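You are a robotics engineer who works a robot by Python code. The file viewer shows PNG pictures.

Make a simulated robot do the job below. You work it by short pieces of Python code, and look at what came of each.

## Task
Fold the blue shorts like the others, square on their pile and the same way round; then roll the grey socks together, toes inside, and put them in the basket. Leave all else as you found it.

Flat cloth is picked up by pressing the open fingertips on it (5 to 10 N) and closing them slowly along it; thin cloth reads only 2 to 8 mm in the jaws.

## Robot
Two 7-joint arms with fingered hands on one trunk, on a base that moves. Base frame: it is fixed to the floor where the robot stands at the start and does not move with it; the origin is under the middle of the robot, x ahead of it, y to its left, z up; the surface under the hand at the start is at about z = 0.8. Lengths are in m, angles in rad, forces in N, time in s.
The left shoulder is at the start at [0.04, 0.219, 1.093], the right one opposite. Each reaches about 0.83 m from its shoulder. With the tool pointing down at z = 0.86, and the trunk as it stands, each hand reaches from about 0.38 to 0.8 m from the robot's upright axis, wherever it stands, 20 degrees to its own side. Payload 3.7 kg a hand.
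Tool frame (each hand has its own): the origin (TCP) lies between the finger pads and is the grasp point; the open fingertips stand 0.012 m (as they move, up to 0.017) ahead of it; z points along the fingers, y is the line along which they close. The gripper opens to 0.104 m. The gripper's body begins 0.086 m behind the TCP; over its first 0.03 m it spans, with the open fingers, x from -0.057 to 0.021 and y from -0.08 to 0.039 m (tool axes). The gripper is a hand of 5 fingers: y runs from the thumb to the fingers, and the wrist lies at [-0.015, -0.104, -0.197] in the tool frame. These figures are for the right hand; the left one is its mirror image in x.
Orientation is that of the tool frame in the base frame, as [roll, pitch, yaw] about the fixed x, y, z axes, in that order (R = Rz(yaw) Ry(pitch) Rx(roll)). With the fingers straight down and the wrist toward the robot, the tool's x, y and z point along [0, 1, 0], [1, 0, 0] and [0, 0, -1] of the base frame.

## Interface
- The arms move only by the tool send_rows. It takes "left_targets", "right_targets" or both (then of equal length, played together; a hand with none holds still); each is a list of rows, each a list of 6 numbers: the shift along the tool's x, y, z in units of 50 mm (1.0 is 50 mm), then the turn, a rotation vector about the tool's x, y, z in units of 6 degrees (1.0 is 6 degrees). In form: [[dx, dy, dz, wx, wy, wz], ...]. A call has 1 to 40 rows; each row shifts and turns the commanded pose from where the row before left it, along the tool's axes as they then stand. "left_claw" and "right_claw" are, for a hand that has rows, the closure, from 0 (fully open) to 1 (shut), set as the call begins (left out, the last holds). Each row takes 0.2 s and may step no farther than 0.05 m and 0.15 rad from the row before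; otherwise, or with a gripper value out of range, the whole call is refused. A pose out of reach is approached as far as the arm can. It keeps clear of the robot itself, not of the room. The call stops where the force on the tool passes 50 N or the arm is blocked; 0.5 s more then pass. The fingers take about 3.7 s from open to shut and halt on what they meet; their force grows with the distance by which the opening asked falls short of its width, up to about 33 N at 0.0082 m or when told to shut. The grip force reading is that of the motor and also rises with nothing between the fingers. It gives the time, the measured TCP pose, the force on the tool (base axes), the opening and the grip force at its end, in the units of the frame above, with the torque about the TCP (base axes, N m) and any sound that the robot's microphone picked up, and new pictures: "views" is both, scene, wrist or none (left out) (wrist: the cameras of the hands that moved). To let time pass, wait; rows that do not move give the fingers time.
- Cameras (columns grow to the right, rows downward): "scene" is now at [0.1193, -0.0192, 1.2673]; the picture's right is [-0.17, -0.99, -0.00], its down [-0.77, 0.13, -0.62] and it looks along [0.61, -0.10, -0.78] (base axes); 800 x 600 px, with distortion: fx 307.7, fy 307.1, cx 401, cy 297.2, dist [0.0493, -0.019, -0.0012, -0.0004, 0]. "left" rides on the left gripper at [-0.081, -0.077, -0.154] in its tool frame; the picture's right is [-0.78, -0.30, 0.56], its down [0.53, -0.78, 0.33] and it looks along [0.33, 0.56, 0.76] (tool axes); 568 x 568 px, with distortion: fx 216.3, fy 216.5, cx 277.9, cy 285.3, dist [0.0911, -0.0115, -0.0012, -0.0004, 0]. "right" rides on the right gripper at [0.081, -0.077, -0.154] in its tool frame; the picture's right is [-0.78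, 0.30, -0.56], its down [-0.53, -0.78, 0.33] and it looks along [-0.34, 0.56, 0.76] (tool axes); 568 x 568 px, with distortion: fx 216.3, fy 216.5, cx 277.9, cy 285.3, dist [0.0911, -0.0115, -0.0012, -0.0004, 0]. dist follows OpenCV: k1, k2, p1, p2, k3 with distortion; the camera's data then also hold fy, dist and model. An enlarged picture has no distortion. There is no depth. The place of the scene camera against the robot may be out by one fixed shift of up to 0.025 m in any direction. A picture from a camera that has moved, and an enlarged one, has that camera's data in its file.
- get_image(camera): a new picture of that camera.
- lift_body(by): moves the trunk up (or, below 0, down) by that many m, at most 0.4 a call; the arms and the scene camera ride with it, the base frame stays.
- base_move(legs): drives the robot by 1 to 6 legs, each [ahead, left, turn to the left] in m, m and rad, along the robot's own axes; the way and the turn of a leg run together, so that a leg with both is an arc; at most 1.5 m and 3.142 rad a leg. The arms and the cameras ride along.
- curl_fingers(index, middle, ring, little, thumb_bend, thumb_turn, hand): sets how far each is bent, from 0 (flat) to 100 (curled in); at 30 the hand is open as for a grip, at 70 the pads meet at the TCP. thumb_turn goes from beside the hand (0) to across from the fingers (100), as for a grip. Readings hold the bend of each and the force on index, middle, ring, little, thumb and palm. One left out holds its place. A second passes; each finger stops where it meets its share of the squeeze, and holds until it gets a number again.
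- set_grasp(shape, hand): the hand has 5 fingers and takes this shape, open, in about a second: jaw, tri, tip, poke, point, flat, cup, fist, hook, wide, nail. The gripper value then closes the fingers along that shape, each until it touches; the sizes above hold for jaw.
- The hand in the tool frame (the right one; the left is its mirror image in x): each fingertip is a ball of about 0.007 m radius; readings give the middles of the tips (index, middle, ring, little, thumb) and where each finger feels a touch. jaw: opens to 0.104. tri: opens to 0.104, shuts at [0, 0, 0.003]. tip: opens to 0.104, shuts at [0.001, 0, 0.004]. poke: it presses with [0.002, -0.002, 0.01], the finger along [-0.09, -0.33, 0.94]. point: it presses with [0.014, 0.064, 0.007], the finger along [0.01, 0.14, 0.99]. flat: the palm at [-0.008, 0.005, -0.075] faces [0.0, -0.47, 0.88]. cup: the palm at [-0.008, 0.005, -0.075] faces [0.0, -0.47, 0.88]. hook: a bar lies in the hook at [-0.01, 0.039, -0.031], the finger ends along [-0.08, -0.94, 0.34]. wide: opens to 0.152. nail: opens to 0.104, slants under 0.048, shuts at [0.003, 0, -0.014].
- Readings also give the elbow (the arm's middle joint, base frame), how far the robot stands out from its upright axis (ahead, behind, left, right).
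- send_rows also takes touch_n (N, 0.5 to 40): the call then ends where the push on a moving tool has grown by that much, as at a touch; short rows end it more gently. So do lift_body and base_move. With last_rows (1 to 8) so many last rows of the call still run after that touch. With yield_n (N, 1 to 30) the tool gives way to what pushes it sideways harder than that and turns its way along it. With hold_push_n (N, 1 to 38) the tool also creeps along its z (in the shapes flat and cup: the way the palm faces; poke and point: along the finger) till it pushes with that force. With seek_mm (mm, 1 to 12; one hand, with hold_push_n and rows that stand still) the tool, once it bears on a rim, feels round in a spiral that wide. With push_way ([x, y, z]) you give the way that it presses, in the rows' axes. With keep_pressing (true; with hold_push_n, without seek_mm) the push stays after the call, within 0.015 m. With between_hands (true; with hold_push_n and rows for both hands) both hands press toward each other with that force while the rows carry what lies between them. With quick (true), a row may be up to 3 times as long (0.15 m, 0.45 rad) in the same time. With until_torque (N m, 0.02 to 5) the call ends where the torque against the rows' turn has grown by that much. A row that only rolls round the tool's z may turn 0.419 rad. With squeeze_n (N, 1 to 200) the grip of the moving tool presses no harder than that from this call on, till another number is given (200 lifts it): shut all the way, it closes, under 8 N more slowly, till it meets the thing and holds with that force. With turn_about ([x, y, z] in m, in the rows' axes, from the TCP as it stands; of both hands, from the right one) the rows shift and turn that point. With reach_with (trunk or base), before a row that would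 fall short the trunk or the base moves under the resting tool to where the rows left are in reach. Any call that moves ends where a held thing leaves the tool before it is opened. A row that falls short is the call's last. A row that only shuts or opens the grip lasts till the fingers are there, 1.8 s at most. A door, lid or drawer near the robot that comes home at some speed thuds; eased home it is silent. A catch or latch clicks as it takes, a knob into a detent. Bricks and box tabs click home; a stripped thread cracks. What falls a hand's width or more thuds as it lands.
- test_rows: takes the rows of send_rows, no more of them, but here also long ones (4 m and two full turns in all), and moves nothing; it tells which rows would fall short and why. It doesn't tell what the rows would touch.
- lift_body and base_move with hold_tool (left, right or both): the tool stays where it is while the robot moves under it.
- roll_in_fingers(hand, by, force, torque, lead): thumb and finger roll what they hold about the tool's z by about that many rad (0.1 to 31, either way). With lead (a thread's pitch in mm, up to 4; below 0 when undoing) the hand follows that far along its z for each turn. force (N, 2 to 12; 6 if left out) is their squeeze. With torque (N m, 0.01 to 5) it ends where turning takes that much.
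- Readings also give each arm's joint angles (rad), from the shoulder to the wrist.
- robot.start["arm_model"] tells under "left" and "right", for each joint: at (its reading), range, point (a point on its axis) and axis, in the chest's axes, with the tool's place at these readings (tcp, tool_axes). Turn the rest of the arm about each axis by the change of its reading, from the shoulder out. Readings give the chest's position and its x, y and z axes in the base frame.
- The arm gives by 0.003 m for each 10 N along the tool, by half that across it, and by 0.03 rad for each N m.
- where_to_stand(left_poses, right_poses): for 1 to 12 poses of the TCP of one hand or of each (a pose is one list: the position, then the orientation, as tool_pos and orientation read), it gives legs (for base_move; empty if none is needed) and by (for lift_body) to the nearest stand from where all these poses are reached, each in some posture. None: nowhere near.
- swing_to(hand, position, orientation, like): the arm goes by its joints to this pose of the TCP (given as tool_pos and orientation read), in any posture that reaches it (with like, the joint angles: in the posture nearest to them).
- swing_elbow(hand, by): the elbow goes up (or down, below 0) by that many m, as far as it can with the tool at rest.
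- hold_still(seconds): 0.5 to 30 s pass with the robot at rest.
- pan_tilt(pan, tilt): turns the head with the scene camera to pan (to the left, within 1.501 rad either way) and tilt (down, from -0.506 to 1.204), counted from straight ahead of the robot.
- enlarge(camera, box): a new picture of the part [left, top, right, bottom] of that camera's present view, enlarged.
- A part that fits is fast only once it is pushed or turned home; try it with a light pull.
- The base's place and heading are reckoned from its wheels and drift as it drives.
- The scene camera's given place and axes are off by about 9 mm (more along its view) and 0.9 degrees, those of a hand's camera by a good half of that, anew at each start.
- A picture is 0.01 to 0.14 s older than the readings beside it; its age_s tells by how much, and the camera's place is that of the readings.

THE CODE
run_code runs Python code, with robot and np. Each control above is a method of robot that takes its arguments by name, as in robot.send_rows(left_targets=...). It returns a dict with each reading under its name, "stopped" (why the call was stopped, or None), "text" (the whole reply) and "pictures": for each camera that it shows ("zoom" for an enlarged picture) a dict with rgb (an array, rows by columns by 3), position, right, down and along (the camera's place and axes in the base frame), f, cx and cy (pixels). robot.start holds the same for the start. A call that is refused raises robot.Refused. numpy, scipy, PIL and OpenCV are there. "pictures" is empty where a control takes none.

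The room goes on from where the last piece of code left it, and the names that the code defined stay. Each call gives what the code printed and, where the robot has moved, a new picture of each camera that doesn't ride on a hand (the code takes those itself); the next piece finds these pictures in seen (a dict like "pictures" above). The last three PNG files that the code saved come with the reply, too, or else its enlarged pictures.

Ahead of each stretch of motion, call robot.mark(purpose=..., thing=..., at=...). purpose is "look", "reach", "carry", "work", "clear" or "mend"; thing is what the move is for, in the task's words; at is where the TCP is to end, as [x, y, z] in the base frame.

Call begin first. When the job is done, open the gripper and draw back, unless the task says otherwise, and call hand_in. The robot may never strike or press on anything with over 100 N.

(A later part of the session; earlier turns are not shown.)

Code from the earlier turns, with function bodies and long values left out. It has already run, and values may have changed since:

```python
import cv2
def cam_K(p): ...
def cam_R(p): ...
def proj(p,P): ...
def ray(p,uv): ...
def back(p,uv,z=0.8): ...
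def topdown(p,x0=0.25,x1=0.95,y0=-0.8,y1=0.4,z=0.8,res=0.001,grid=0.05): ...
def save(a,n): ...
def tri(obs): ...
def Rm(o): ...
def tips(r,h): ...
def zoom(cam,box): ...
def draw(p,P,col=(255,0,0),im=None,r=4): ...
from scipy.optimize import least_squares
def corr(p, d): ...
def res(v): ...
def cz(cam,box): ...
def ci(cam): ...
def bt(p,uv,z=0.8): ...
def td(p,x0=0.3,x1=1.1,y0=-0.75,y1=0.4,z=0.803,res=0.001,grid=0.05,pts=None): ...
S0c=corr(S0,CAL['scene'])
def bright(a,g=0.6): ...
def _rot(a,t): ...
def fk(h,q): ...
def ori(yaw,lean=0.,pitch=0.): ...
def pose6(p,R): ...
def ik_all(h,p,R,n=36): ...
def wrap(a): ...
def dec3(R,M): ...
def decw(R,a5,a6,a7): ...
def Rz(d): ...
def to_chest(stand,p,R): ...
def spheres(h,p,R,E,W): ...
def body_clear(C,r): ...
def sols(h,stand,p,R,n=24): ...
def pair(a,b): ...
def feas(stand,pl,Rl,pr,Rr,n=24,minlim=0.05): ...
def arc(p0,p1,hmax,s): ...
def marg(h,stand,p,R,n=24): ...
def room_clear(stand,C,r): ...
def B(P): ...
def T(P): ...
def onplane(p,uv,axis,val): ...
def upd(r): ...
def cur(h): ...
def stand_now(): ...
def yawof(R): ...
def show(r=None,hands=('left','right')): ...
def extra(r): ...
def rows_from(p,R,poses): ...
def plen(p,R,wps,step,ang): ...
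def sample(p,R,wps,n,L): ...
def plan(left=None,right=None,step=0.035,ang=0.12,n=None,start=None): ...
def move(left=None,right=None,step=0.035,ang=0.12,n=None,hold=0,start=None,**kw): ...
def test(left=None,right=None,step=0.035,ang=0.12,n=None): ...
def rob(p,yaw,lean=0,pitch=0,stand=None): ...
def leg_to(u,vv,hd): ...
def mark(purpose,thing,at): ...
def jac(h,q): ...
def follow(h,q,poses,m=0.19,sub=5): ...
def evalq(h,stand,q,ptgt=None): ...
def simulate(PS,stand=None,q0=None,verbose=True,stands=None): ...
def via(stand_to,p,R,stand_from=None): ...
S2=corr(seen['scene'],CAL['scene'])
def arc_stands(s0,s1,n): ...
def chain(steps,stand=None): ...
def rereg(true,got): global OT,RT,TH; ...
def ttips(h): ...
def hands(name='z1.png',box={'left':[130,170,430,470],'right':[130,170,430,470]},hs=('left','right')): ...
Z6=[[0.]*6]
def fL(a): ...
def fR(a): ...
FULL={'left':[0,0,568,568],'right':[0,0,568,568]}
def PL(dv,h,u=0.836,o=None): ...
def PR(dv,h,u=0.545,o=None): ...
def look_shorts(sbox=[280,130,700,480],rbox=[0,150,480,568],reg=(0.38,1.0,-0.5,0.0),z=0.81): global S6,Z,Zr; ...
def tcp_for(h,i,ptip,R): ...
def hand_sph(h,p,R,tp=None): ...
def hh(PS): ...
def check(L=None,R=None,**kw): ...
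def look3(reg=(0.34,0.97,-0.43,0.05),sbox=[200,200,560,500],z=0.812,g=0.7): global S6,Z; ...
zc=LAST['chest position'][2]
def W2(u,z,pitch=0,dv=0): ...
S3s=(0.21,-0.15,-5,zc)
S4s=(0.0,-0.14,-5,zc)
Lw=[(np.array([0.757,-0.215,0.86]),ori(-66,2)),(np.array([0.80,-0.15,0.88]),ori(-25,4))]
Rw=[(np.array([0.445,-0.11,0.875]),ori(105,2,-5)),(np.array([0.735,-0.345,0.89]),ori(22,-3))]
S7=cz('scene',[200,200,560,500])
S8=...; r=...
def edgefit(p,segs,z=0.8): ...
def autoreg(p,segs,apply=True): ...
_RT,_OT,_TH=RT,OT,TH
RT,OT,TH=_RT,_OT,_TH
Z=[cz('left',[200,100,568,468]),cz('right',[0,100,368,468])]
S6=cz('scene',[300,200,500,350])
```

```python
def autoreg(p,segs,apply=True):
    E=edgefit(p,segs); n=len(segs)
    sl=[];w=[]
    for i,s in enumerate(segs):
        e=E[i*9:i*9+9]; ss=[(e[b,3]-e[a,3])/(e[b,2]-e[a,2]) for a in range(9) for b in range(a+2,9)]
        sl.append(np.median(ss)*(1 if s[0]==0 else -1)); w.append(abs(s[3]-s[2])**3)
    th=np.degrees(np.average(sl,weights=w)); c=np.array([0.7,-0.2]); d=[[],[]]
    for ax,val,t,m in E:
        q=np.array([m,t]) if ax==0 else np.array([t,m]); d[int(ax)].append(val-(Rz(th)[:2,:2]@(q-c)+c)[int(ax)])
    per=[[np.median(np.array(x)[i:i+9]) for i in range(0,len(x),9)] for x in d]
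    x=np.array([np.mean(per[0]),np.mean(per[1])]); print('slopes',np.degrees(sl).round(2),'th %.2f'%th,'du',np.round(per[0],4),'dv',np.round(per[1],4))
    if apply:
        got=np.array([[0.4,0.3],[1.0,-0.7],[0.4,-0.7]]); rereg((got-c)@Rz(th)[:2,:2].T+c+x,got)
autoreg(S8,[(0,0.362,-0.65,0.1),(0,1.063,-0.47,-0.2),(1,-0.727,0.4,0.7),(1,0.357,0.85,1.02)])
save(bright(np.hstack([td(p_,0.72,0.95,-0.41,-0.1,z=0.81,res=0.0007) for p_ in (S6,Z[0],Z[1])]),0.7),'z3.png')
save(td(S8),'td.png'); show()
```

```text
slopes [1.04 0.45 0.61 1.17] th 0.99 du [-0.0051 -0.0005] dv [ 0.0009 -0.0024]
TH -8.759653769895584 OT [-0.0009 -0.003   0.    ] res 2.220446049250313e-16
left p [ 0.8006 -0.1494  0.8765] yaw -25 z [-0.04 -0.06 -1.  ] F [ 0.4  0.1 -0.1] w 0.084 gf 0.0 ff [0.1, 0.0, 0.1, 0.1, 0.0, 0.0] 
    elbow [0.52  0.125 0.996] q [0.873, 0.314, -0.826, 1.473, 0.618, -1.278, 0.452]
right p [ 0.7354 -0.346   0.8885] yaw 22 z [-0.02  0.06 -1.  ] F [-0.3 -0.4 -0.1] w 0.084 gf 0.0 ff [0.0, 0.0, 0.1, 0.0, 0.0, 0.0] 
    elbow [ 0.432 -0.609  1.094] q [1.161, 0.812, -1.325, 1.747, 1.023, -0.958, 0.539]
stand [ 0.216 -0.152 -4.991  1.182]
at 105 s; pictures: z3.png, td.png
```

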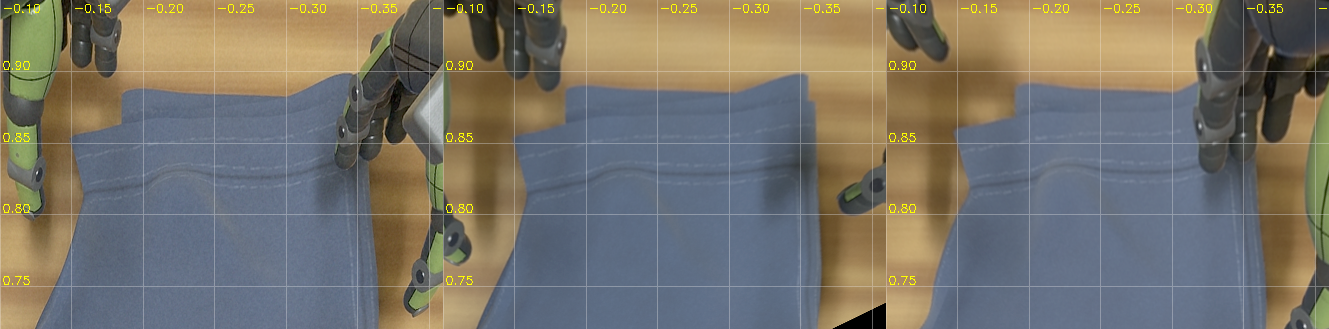

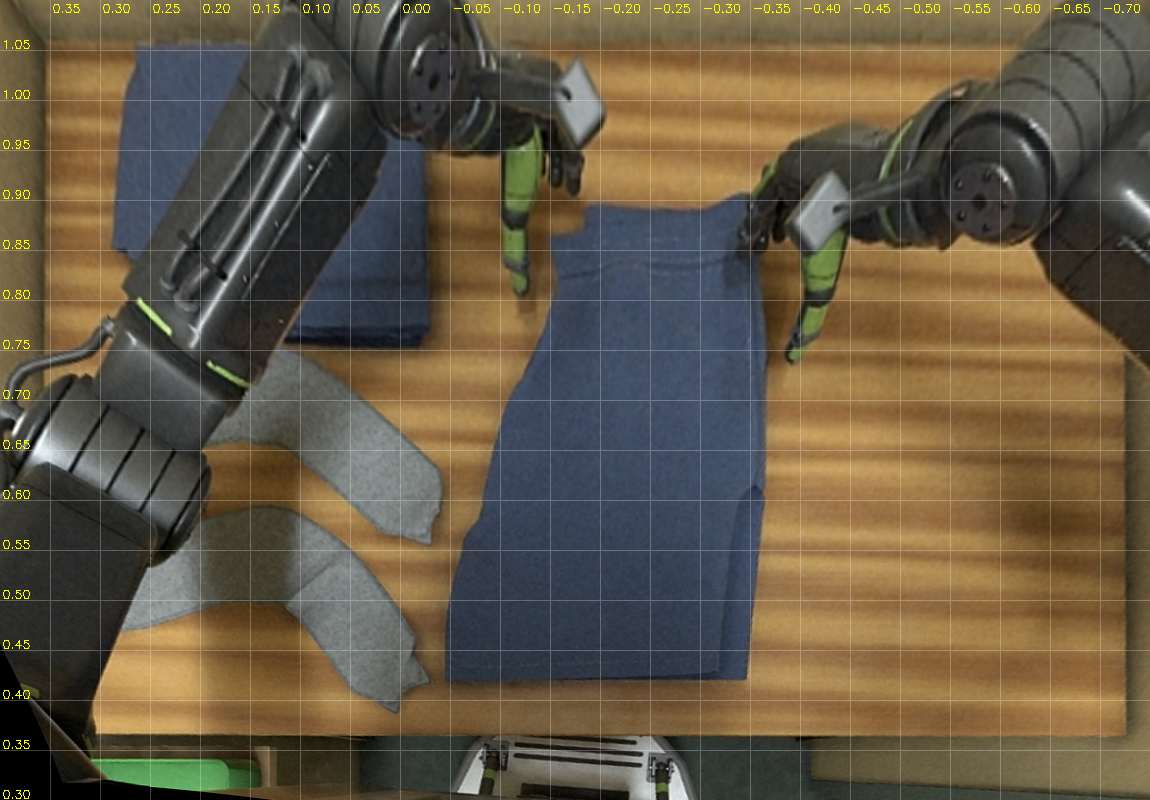

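```python
def W2(u,z,pitch=0,dv=0,du=0): return ([(np.array([u+du,-0.194+dv,z]),ori(-22,4,pitch))],[(np.array([u-du,-0.342+dv,z]),ori(22,-4,pitch))])
a,b=W2(0.832,0.858);a2,b2=W2(0.842,0.828)
ev=check(a+a2,b+b2,step=0.016); tt=test(a+a2,b+b2,step=0.016)
if 'every row' in tt['text']:
    mark('reach','blue shorts',b2[0][0])
    r=move(a+a2,b+b2,step=0.016,left_claw=0.52,right_claw=0.52); show(r)
    r=upd(robot.send_rows(left_targets=Z6*10,right_targets=Z6*10,hold_push_n=7)); show(r); extra(r)
    print(ttips('left'),ttips('right'),sep='\n'); Z=hands()
```

```text
sim left  room 0.123 body 0.087 lim 0.52 err 0.000 E [0.535 0.064 1.002] q [ 0.92  0.12 -0.88  1.08  0.53 -1.08  0.44]
  sim right room 0.064 body 0.144 lim 0.88 err 0.000 E [ 0.49  -0.524  1.07 ] q [ 1.15  0.48 -1.32  1.07  1.23 -0.78  0.12]
  sim pair 0.016
  hands min 0.018 end 0.018 rows 9
9 rows: every row is in reach
left fingertips at the last pose, as now bent (base frame): [[0.84, -0.352, 0.825], [0.849, -0.337, 0.824], [0.857, -0.323, 0.827], [0.866, -0.309, 0.841], [0.758, -0.296, 0.826]]
right fingertips at the last pose, as now bent (base frame): [[0.825, -0.451, 0.825], [0.829, -0.468, 0.824], [0.834, -0.484, 0.826], [0.838, -0.5, 0.84], [0.732, -0.479, 0.825]]
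stopped: None t 108.2
left p [ 0.8422 -0.1927  0.8282] yaw -22 z [-0.03 -0.07 -1.  ] F [-0.1  0.1 -0.2] w 0.0494 gf 0.1 ff [0.1, 0.0, 0.0, 0.0, 0.0, 0.0] 
    elbow [0.531 0.065 1.   ] q [0.916, 0.127, -0.862, 1.108, 0.529, -1.086, 0.433]
right p [ 0.8425 -0.3413  0.8279] yaw 22 z [-0.03  0.06 -1.  ] F [ 0.  -0.2 -0.1] w 0.0479 gf 0.1 ff [0.1, 0.0, 0.0, 0.0, 0.0, 0.0] 
    elbow [ 0.489 -0.528  1.068] q [1.143, 0.482, -1.299, 1.093, 1.187, -0.805, 0.145]
stand [ 0.216 -0.152 -4.991  1.182]
stopped: None t 110.4
left p [ 0.8417 -0.1936  0.8152] yaw -22 z [-0.03 -0.07 -1.  ] F [-0.3  0.8  6.7] w 0.0502 gf 0.2 ff [0.1, 0.0, 0.0, 0.0, 0.0, 0.1] 
    elbow [0.529 0.061 0.997] q [0.904, 0.115, -0.864, 1.07, 0.522, -1.045, 0.422]
right p [ 0.8424 -0.3394  0.8152] yaw 22 z [-0.02  0.06 -1.  ] F [-0.3 -0.4  7.1] w 0.0498 gf 0.2 ff [0.0, 0.1, 0.0, 0.1, 0.0, 0.0] 
    elbow [ 0.489 -0.522  1.061] q [1.121, 0.464, -1.297, 1.056, 1.182, -0.775, 0.129]
stand [ 0.216 -0.152 -4.991  1.182]
left joints allow a turn about the tool's z of: [0.873, -1.222]
right joints allow a turn about the tool's z of: [1.745, -0.698]
stops so far: 1
[[ 0.869  -0.2112  0.8126]
 [ 0.8756 -0.1961  0.8106]
 [ 0.882  -0.181   0.8132]
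 [ 0.89   -0.1656  0.8246]
 [ 0.8111 -0.1817  0.8122]]
[[ 0.8711 -0.3213  0.8111]
 [ 0.8753 -0.3367  0.8106]
 [ 0.8832 -0.3521  0.8122]
 [ 0.8918 -0.367   0.8247]
 [ 0.8118 -0.3513  0.812 ]]
at 110 s; pictures: scene, z1.png
```

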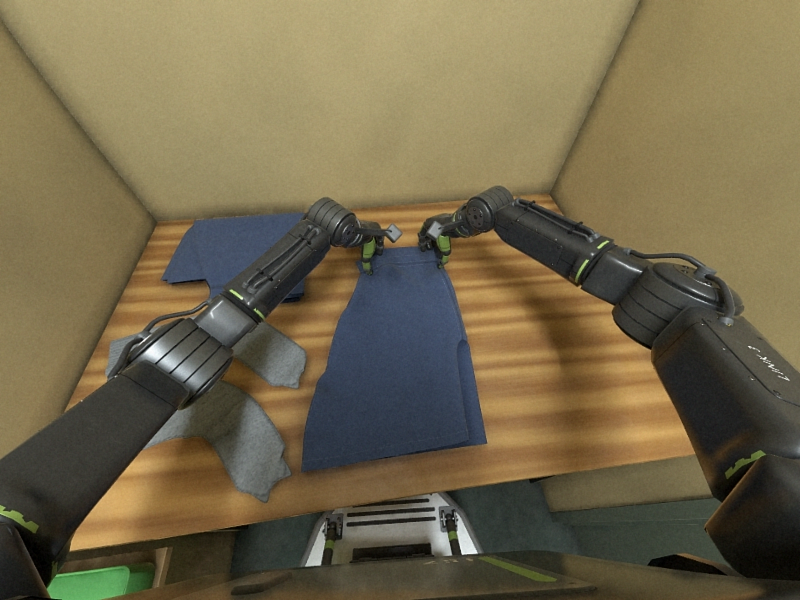

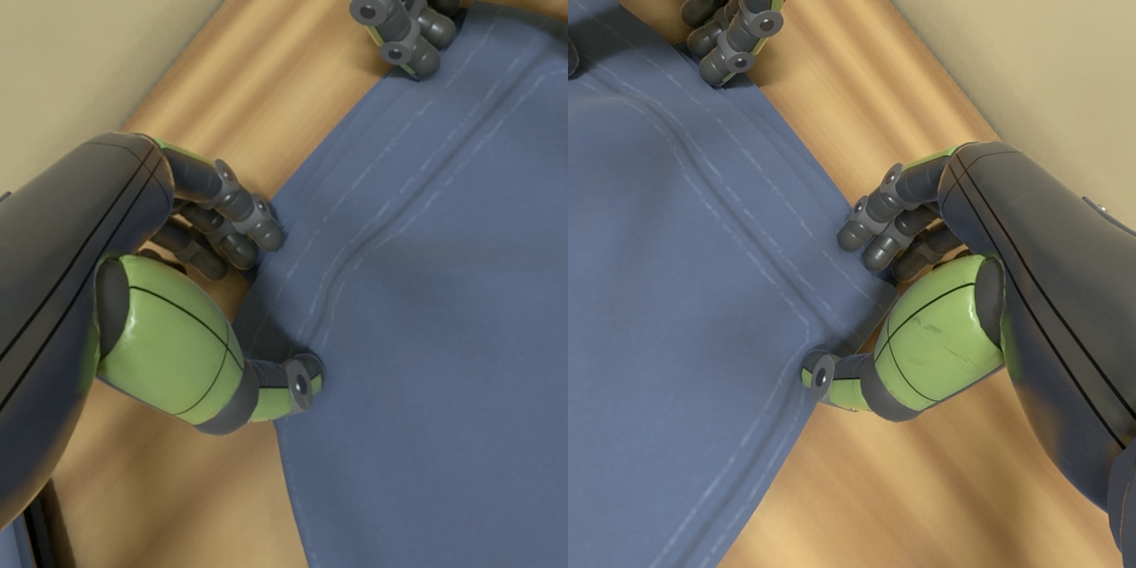

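```python
r=upd(robot.send_rows(left_targets=Z6*12,right_targets=Z6*12,hold_push_n=7,left_claw=1.0,right_claw=1.0)); show(r); extra(r)
print(ttips('left'),ttips('right'),sep='\n'); Z=hands('z2.png')
mark('work','blue shorts',[0.65,-0.342,0.98])
a,b=W2(0.848,0.83,2);a2,b2=W2(0.835,0.865,6)
r=move(a+a2,b+b2,step=0.015); show(r); extra(r)
Z=hands(box=FULL); S6=cz('scene',[270,190,530,490]); save(bright(S6['rgb'],0.7),'z3.png')
```

```text
stopped: None t 115.3
left p [ 0.8416 -0.1951  0.8169] yaw -22 z [-0.02 -0.07 -1.  ] F [-0.6 -0.6  6.9] w 0.0 gf 33.2 ff [0.0, 0.0, 0.1, 0.0, 0.0, 0.0] 
    elbow [0.529 0.06  0.997] q [0.906, 0.112, -0.866, 1.07, 0.52, -1.045, 0.422]
right p [ 0.8425 -0.3379  0.8164] yaw 22 z [-0.03  0.07 -1.  ] F [-2.3  1.5  7.2] w 0.0 gf 32.8 ff [0.1, 0.0, 0.0, 0.0, 0.1, 0.1] 
    elbow [ 0.49  -0.522  1.061] q [1.124, 0.461, -1.295, 1.052, 1.189, -0.778, 0.12]
stand [ 0.216 -0.152 -4.991  1.182]
left joints allow a turn about the tool's z of: [0.873, -1.222]
right joints allow a turn about the tool's z of: [1.745, -0.698]
stops so far: 1
[[ 0.8432 -0.2039  0.8127]
 [ 0.8464 -0.1857  0.8113]
 [ 0.8514 -0.1705  0.8147]
 [ 0.859  -0.1545  0.8258]
 [ 0.8297 -0.1935  0.8162]]
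[[ 0.8435 -0.3296  0.8113]
 [ 0.8531 -0.3454  0.8135]
 [ 0.8525 -0.3638  0.814 ]
 [ 0.8598 -0.3781  0.8252]
 [ 0.8328 -0.3406  0.8145]]
stopped: None t 116.4
left p [ 0.8342 -0.1938  0.8605] yaw -22 z [ 0.06 -0.1  -0.99] F [-0.2 -3.4 -0.7] w 0.0 gf 32.9 ff [0.1, 0.1, 0.0, 0.1, 0.0, 0.1] 
    elbow [0.523 0.083 0.991] q [0.874, 0.183, -0.843, 1.302, 0.459, -1.112, 0.504]
right p [ 0.8338 -0.3417  0.8603] yaw 22 z [ 0.07  0.1  -0.99] F [-0.1  2.8 -0.2] w 0.0 gf 33.2 ff [0.0, 0.1, 0.1, 0.1, 0.1, 0.1] 
    elbow [ 0.471 -0.556  1.069] q [1.124, 0.586, -1.258, 1.29, 1.094, -0.773, 0.262]
stand [ 0.216 -0.152 -4.991  1.182]
left joints allow a turn about the tool's z of: [1.222, -1.571]
right joints allow a turn about the tool's z of: [2.094, -1.047]
stops so far: 1
at 117 s; pictures: scene, z2.png, z1.png, z3.png
```

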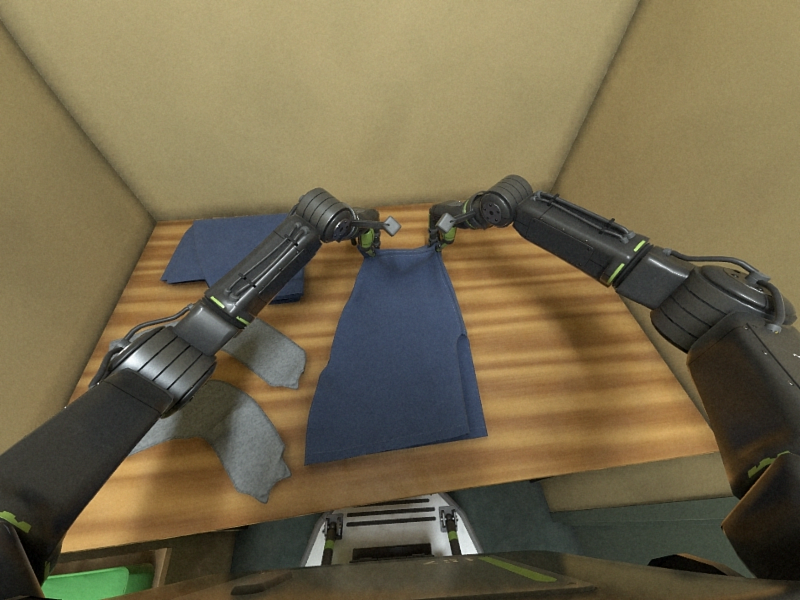

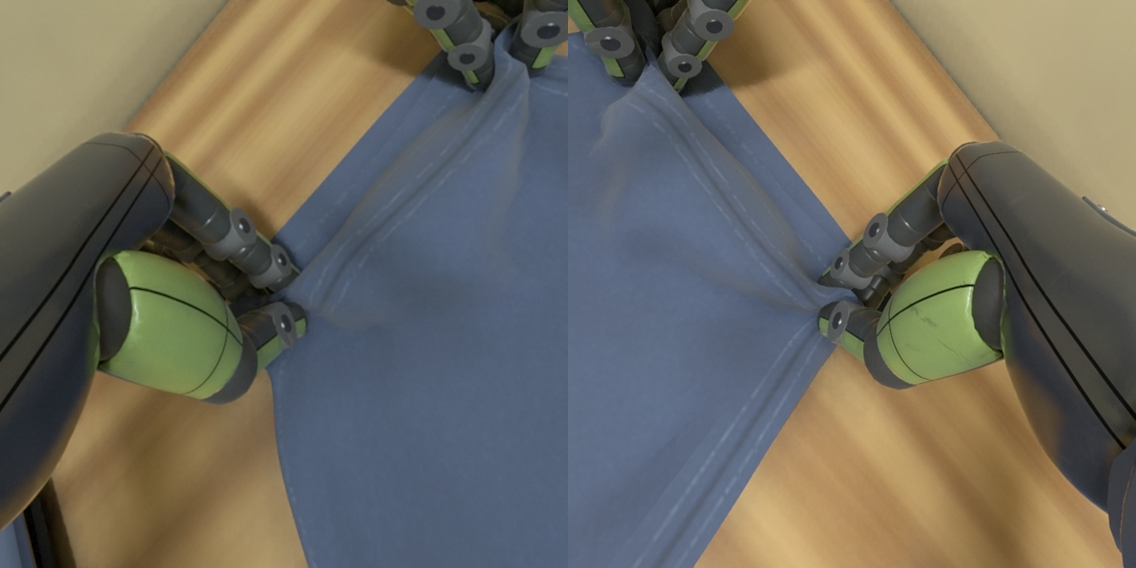

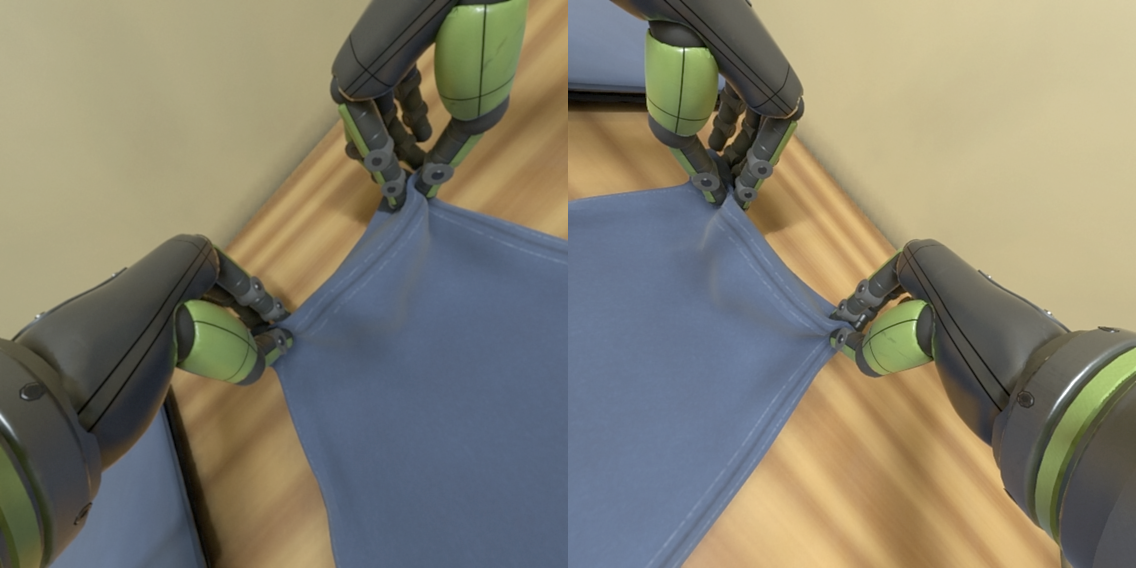

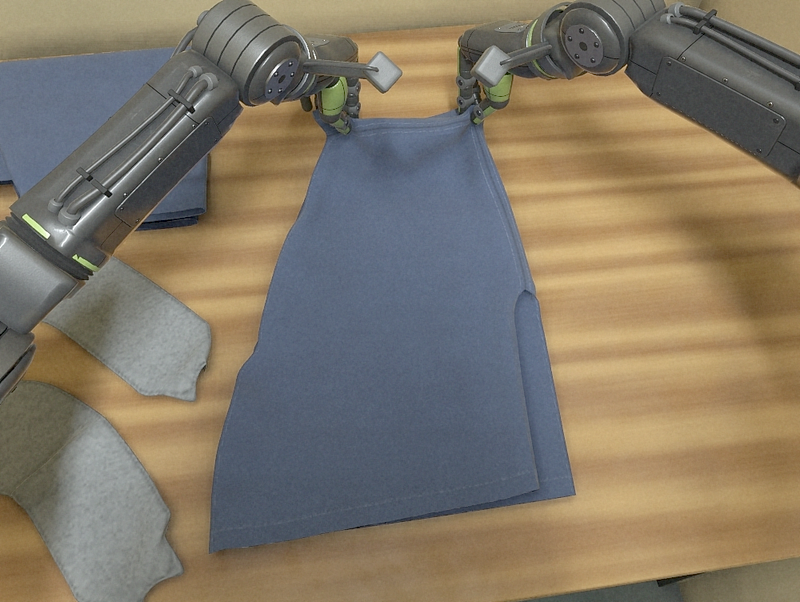

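```python
def W2(u,z,pitch=0,dv=0,du=0): return ([(np.array([u+du,-0.1965+dv,z]),ori(-22,4,pitch))],[(np.array([u-du,-0.3385+dv,z]),ori(22,-4,pitch))])
s=stand_now()
c,q=chain([('move',*W2(0.795,0.945,16)),('ride',(s[0]-0.145,s[1],s[2],s[3])),('move',*W2(0.525,0.83,25))])
r=move(*W2(0.795,0.945,16),step=0.02); show(r); extra(r)
Z=hands(box=FULL); S6=cz('scene',[270,190,530,490]); save(bright(S6['rgb'],0.7),'z2.png'); save(bright(td(S6,0.36,0.85,-0.42,0.0,z=0.808),0.7),'z3.png')
```

```text
move
  sim left  room 0.108 body 0.094 lim 0.61 err 0.000 E [0.517 0.111 0.983] q [ 0.83  0.26 -0.82  1.69  0.32 -1.26  0.66]
  sim right room 0.058 body 0.164 lim 1.06 err 0.000 E [ 0.431 -0.602  1.085] q [ 1.11  0.79 -1.18  1.69  0.92 -0.78  0.51]
  sim pair 0.030
ride
  sim left  room 0.108 body 0.100 lim 0.66 err 0.000 E [0.372 0.111 0.983] q [ 0.83  0.26 -0.82  1.69  0.32 -1.26  0.66]
  sim right room 0.058 body 0.179 lim 1.19 err 0.000 E [ 0.286 -0.602  1.085] q [ 1.11  0.79 -1.18  1.69  0.92 -0.78  0.51]
  sim pair 0.036
move
  sim left  room 0.067 body 0.074 lim 0.69 err 0.000 E [0.248 0.153 0.901] q [ 0.34  0.37 -0.97  1.98 -0.26 -1.05  0.93]
  sim right room 0.029 body 0.175 lim 1.25 err 0.000 E [ 0.163 -0.631  1.013] q [ 0.45  0.96 -1.    2.02  0.11 -0.53  0.98]
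  sim pair 0.038
stopped: None t 118.6
left p [ 0.7944 -0.1966  0.9455] yaw -21 z [ 0.23 -0.16 -0.96] F [-0.2 -0.  -0.9] w 0.0 gf 32.6 ff [0.1, 0.0, 0.0, 0.0, 0.1, 0.0] 
    elbow [0.513 0.108 0.982] q [0.827, 0.26, -0.813, 1.709, 0.319, -1.271, 0.649]
right p [ 0.7952 -0.3406  0.9454] yaw 21 z [ 0.24  0.17 -0.96] F [-0.6 -0.5 -0.7] w 0.0 gf 31.8 ff [0.0, 0.0, 0.1, 0.1, 0.0, 0.1] 
    elbow [ 0.43  -0.607  1.086] q [1.114, 0.798, -1.182, 1.705, 0.902, -0.784, 0.543]
stand [ 0.216 -0.152 -4.991  1.182]
left joints allow a turn about the tool's z of: [2.269, -1.571]
right joints allow a turn about the tool's z of: [2.967, -2.269]
stops so far: 1
at 119 s; pictures: scene, z1.png, z2.png, z3.png
```

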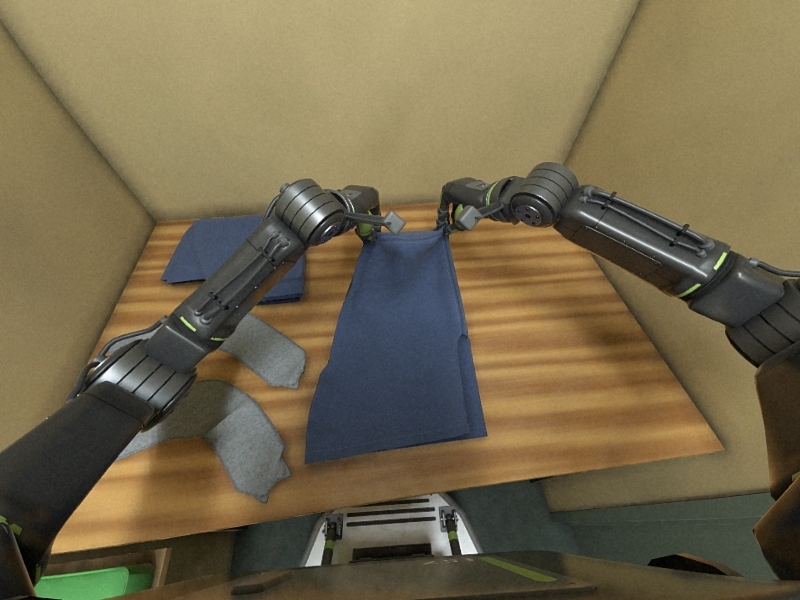

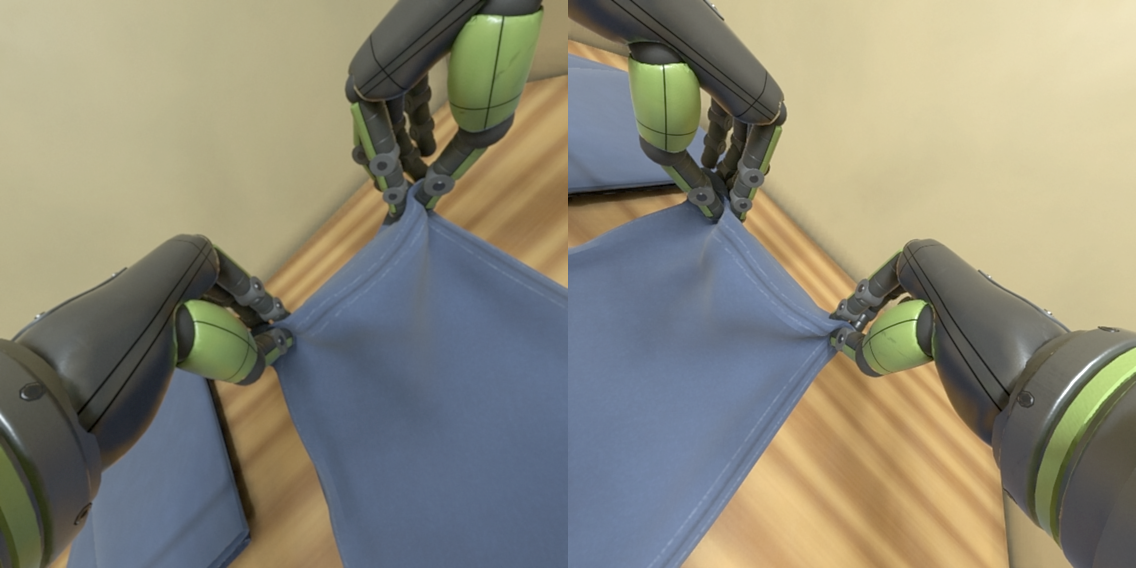

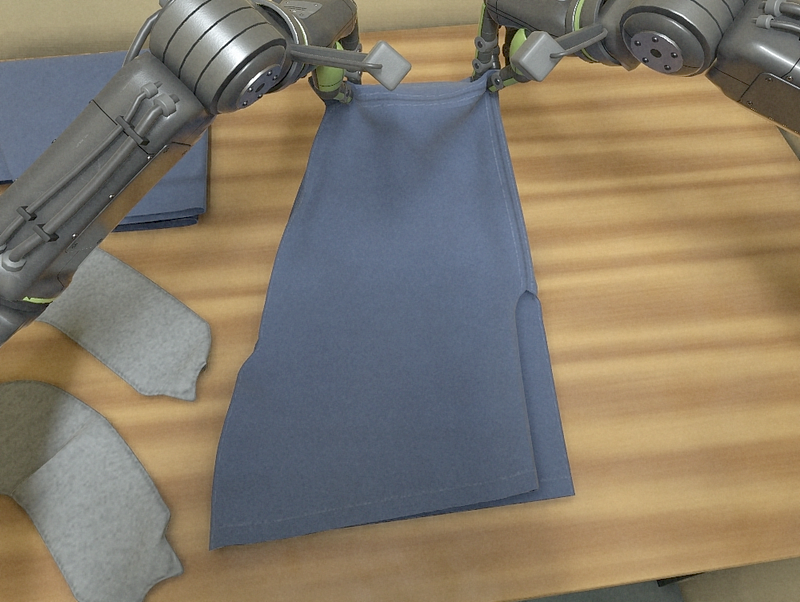

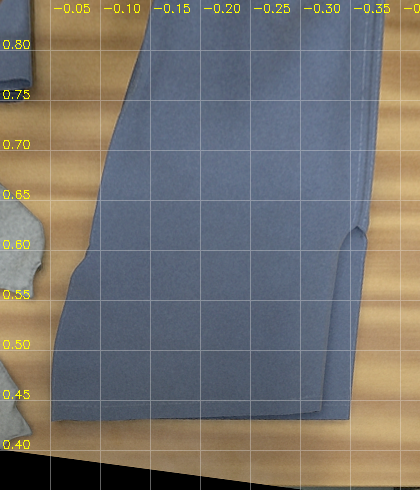

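```python
s=stand_now()
r=upd(robot.base_move(legs=[leg_to(s[0]-0.172,s[1],s[2])])); show(r); extra(r)
S9=ci('scene'); autoreg(S9,[(0,0.362,-0.68,-0.4),(0,1.063,-0.65,-0.1),(1,-0.727,0.75,1.0),(1,0.357,0.85,1.02)],apply=False)
Z=hands(box=FULL); S6=cz('scene',[280,170,520,410]); save(bright(S6['rgb'],0.7),'z2.png'); save(td(S9),'z3.png')
```

```text
stopped: None t 120.7
left p [ 0.6201 -0.1989  0.9451] yaw -21 z [ 0.23 -0.16 -0.96] F [ 0.4 -0.1 -0.6] w 0.0 gf 32.7 ff [0.0, 0.0, 0.0, 0.0, 0.1, 0.0] 
    elbow [0.34  0.107 0.982] q [0.827, 0.26, -0.813, 1.705, 0.319, -1.269, 0.648]
right p [ 0.6204 -0.3427  0.9456] yaw 21 z [ 0.24  0.17 -0.96] F [-0.1 -0.6 -0.8] w 0.0 gf 32.8 ff [0.1, 0.0, 0.1, 0.0, 0.1, 0.1] 
    elbow [ 0.255 -0.608  1.086] q [1.114, 0.798, -1.182, 1.705, 0.902, -0.782, 0.541]
stand [ 0.039 -0.158 -4.819  1.182]
stops so far: 1
slopes [ 0.05  0.38 -4.05  0.49] th 0.02 du [0.0034 0.005 ] dv [-0.0075  0.0004]
at 121 s; pictures: scene, z1.png, z2.png, z3.png
```

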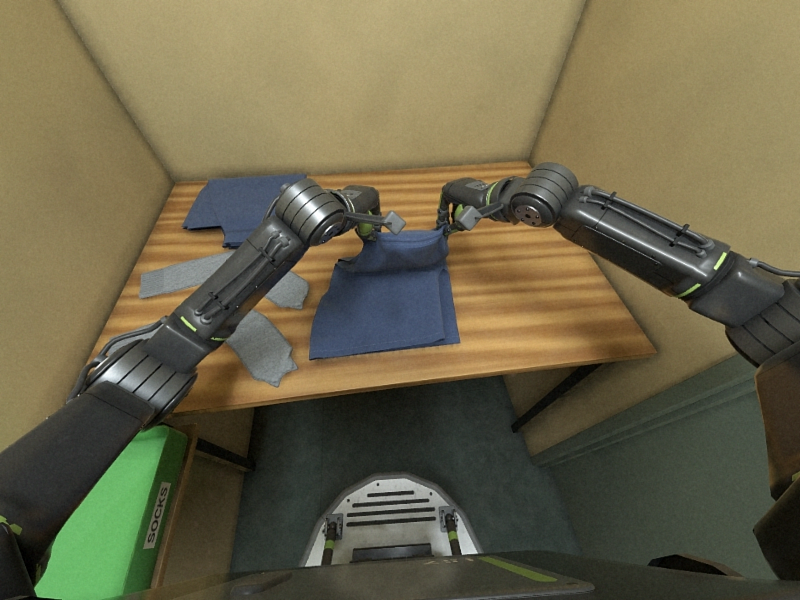

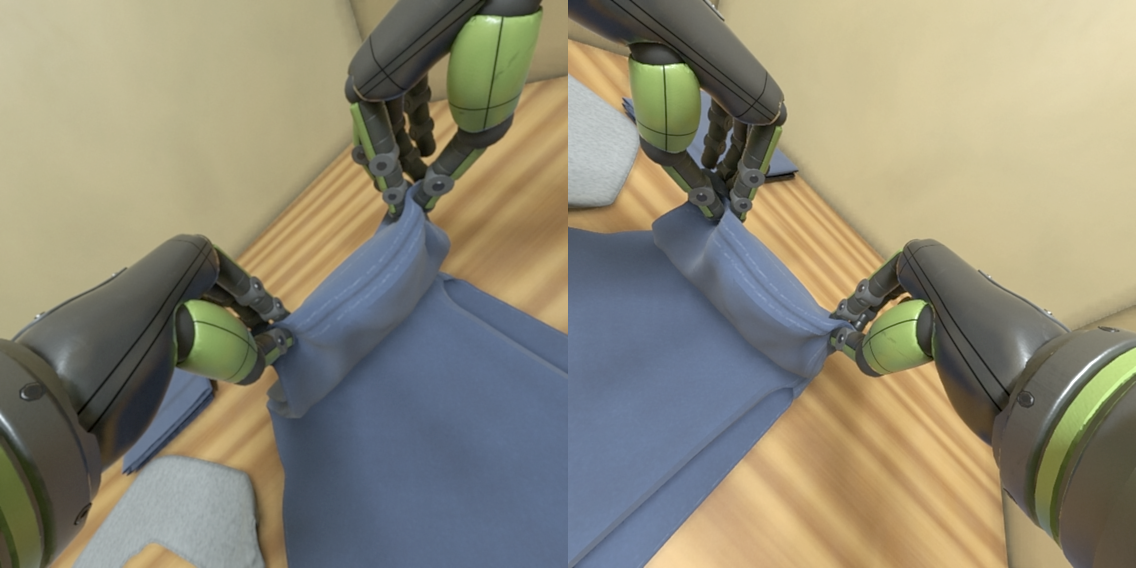

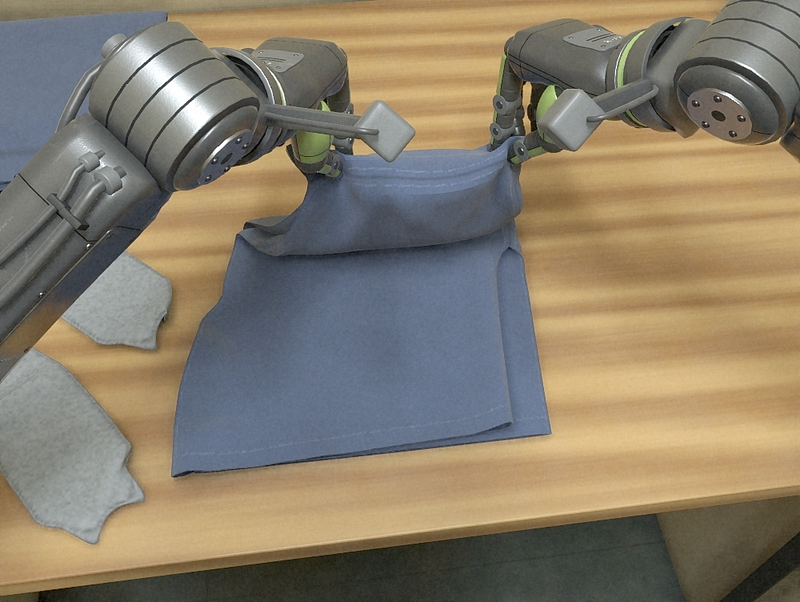

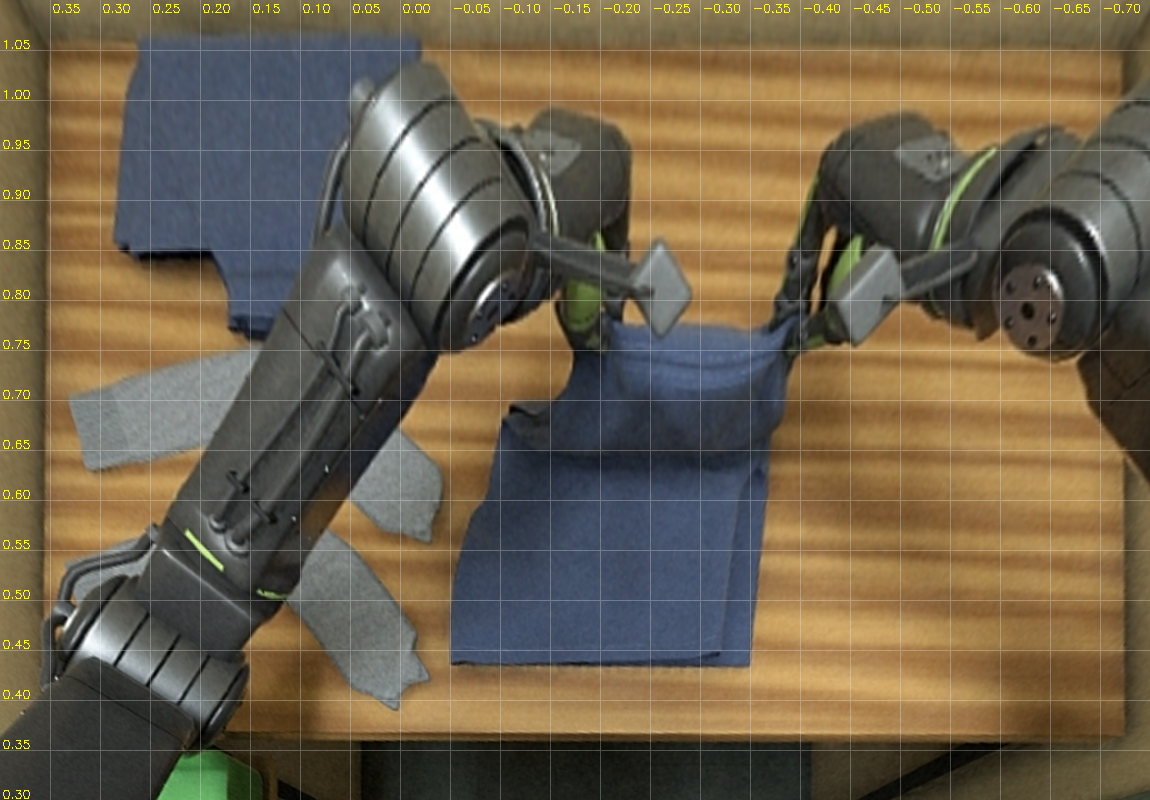

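```python
def W2(u,z,pitch=0,dv=0,du=0): return ([(np.array([u+du,-0.1965+dv,z]),ori(-22,4,pitch))],[(np.array([u-du,-0.3395+dv,z]),ori(22,-4,pitch))])
def cat(*ws): return sum((w[0] for w in ws),[]),sum((w[1] for w in ws),[])
c,q=chain([('move',*cat(W2(0.58,0.935,18),W2(0.53,0.888,20))),('move',*W2(0.46,0.829,15))])
mark('work','blue shorts',[0.46,-0.34,0.83])
r=move(*cat(W2(0.58,0.935,18),W2(0.53,0.888,20)),step=0.02); show(r); extra(r)
Z=hands(box=FULL); S6=cz('scene',[280,200,520,400]); save(bright(S6['rgb'],0.7),'z2.png'); save(bright(td(S6,0.36,0.75,-0.42,0.0,z=0.815,res=0.0007),0.7),'z3.png')
```

```text
move
  sim left  room 0.084 body 0.093 lim 0.69 err 0.000 E [0.271 0.137 0.929] q [ 0.55  0.35 -0.9   1.99  0.04 -1.23  0.81]
  sim right room 0.021 body 0.185 lim 1.23 err 0.000 E [ 0.185 -0.639  1.053] q [ 0.81  0.96 -1.14  2.01  0.5  -0.69  0.83]
  sim pair 0.038
move
  sim left  room 0.087 body 0.075 lim 0.75 err 0.000 E [0.226 0.146 0.906] q [ 0.38  0.37 -0.99  2.06 -0.08 -1.26  0.87]
  sim right room 0.013 body 0.161 lim 1.30 err 0.000 E [ 0.148 -0.647  1.039] q [ 0.61  1.02 -1.16  2.12  0.31 -0.71  0.93]
  sim pair 0.035
stopped: None t 123.4
left p [ 0.53   -0.1958  0.8866] yaw -21 z [ 0.29 -0.19 -0.94] F [ 0.2  0.  -0.4] w 0.0 gf 32.5 ff [0.1, 0.1, 0.1, 0.1, 0.0, 0.0] 
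    elbow [0.269 0.138 0.927] q [0.532, 0.344, -0.894, 2.0, 0.035, -1.237, 0.798]
right p [ 0.5302 -0.3395  0.8877] yaw 21 z [ 0.29  0.19 -0.94] F [ 0.  -0.7 -0.4] w 0.0 gf 33.6 ff [0.0, 0.0, 0.0, 0.0, 0.0, 0.1] 
    elbow [ 0.185 -0.638  1.052] q [0.799, 0.962, -1.127, 2.023, 0.501, -0.707, 0.822]
stand [ 0.039 -0.158 -4.819  1.182]
left joints allow a turn about the tool's z of: [4.189, -1.047]
right joints allow a turn about the tool's z of: [1.571, -0.349]
stops so far: 1
at 124 s; pictures: scene, z1.png, z2.png, z3.png
```

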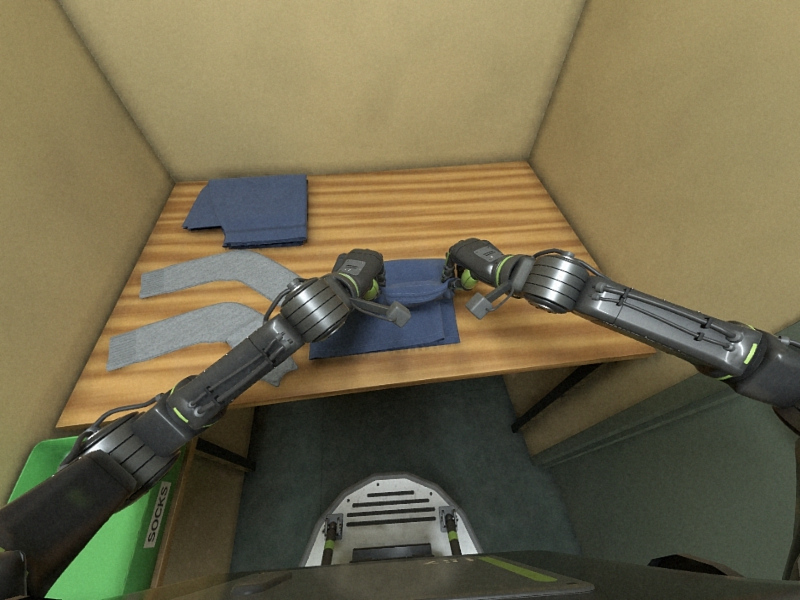

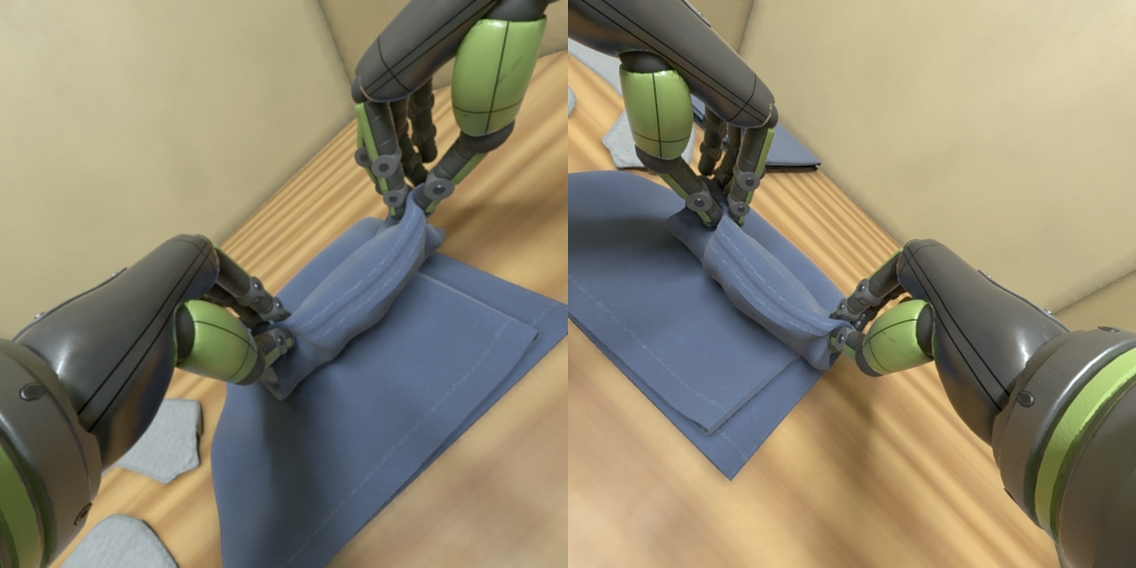

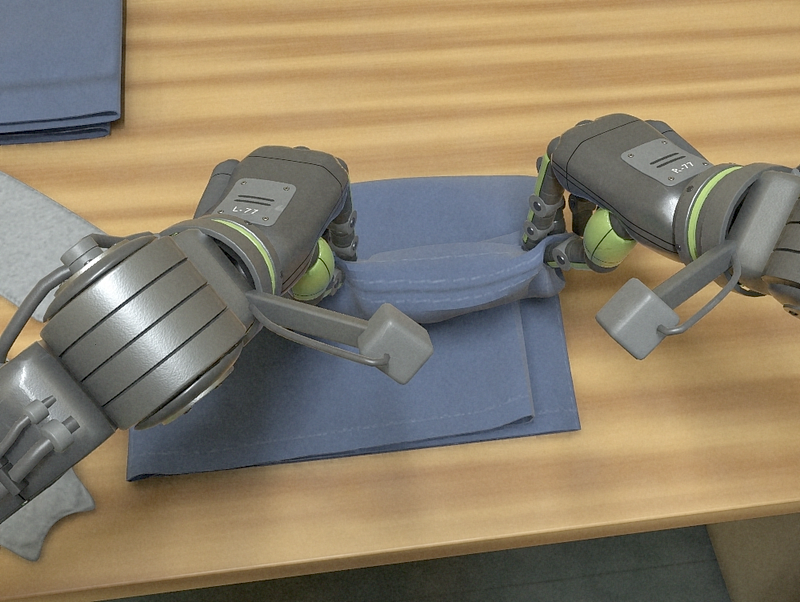

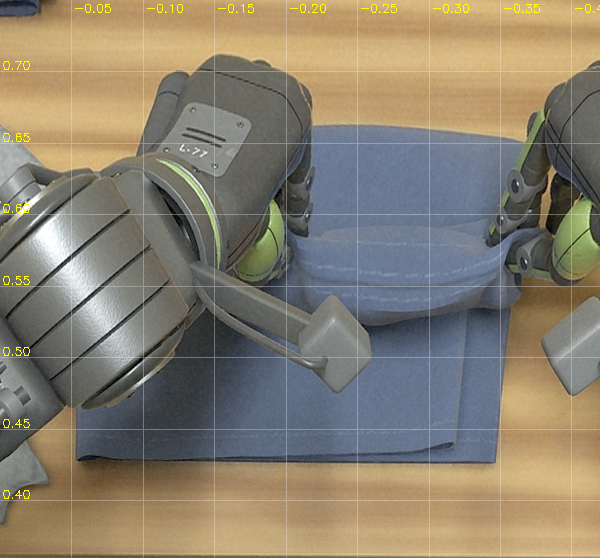

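```python
r=move(*cat(W2(0.515,0.905,18),W2(0.485,0.905,16)),step=0.015); show(r); extra(r)
Z=hands(box=FULL); S6=cz('scene',[280,200,520,400]); save(bright(S6['rgb'],0.7),'z2.png'); save(bright(np.hstack([td(p_,0.36,0.75,-0.42,0.0,z=0.815,res=0.0009) for p_ in (S6,Z[0],Z[1])]),0.7),'z3.png')
```

```text
stopped: None t 127.3
left p [ 0.4848 -0.1964  0.9058] yaw -21 z [ 0.23 -0.16 -0.96] F [-0.1 -0.1 -0.5] w 0.0 gf 32.4 ff [0.0, 0.0, 0.1, 0.1, 0.0, 0.0] 
    elbow [0.272 0.132 0.926] q [0.541, 0.326, -0.916, 2.145, 0.066, -1.45, 0.817]
right p [ 0.4842 -0.3398  0.905 ] yaw 20 z [ 0.24  0.17 -0.96] F [-0.1 -0.2 -0.8] w 0.0 gf 32.6 ff [0.0, 0.0, 0.0, 0.0, 0.0, 0.1] 
    elbow [ 0.169 -0.653  1.067] q [0.798, 1.047, -1.114, 2.196, 0.548, -0.826, 0.862]
stand [ 0.039 -0.158 -4.819  1.181]
left joints allow a turn about the tool's z of: [4.189, -1.047]
right joints allow a turn about the tool's z of: [2.094, -0.524]
stops so far: 1
at 128 s; pictures: scene, z1.png, z2.png, z3.png
```

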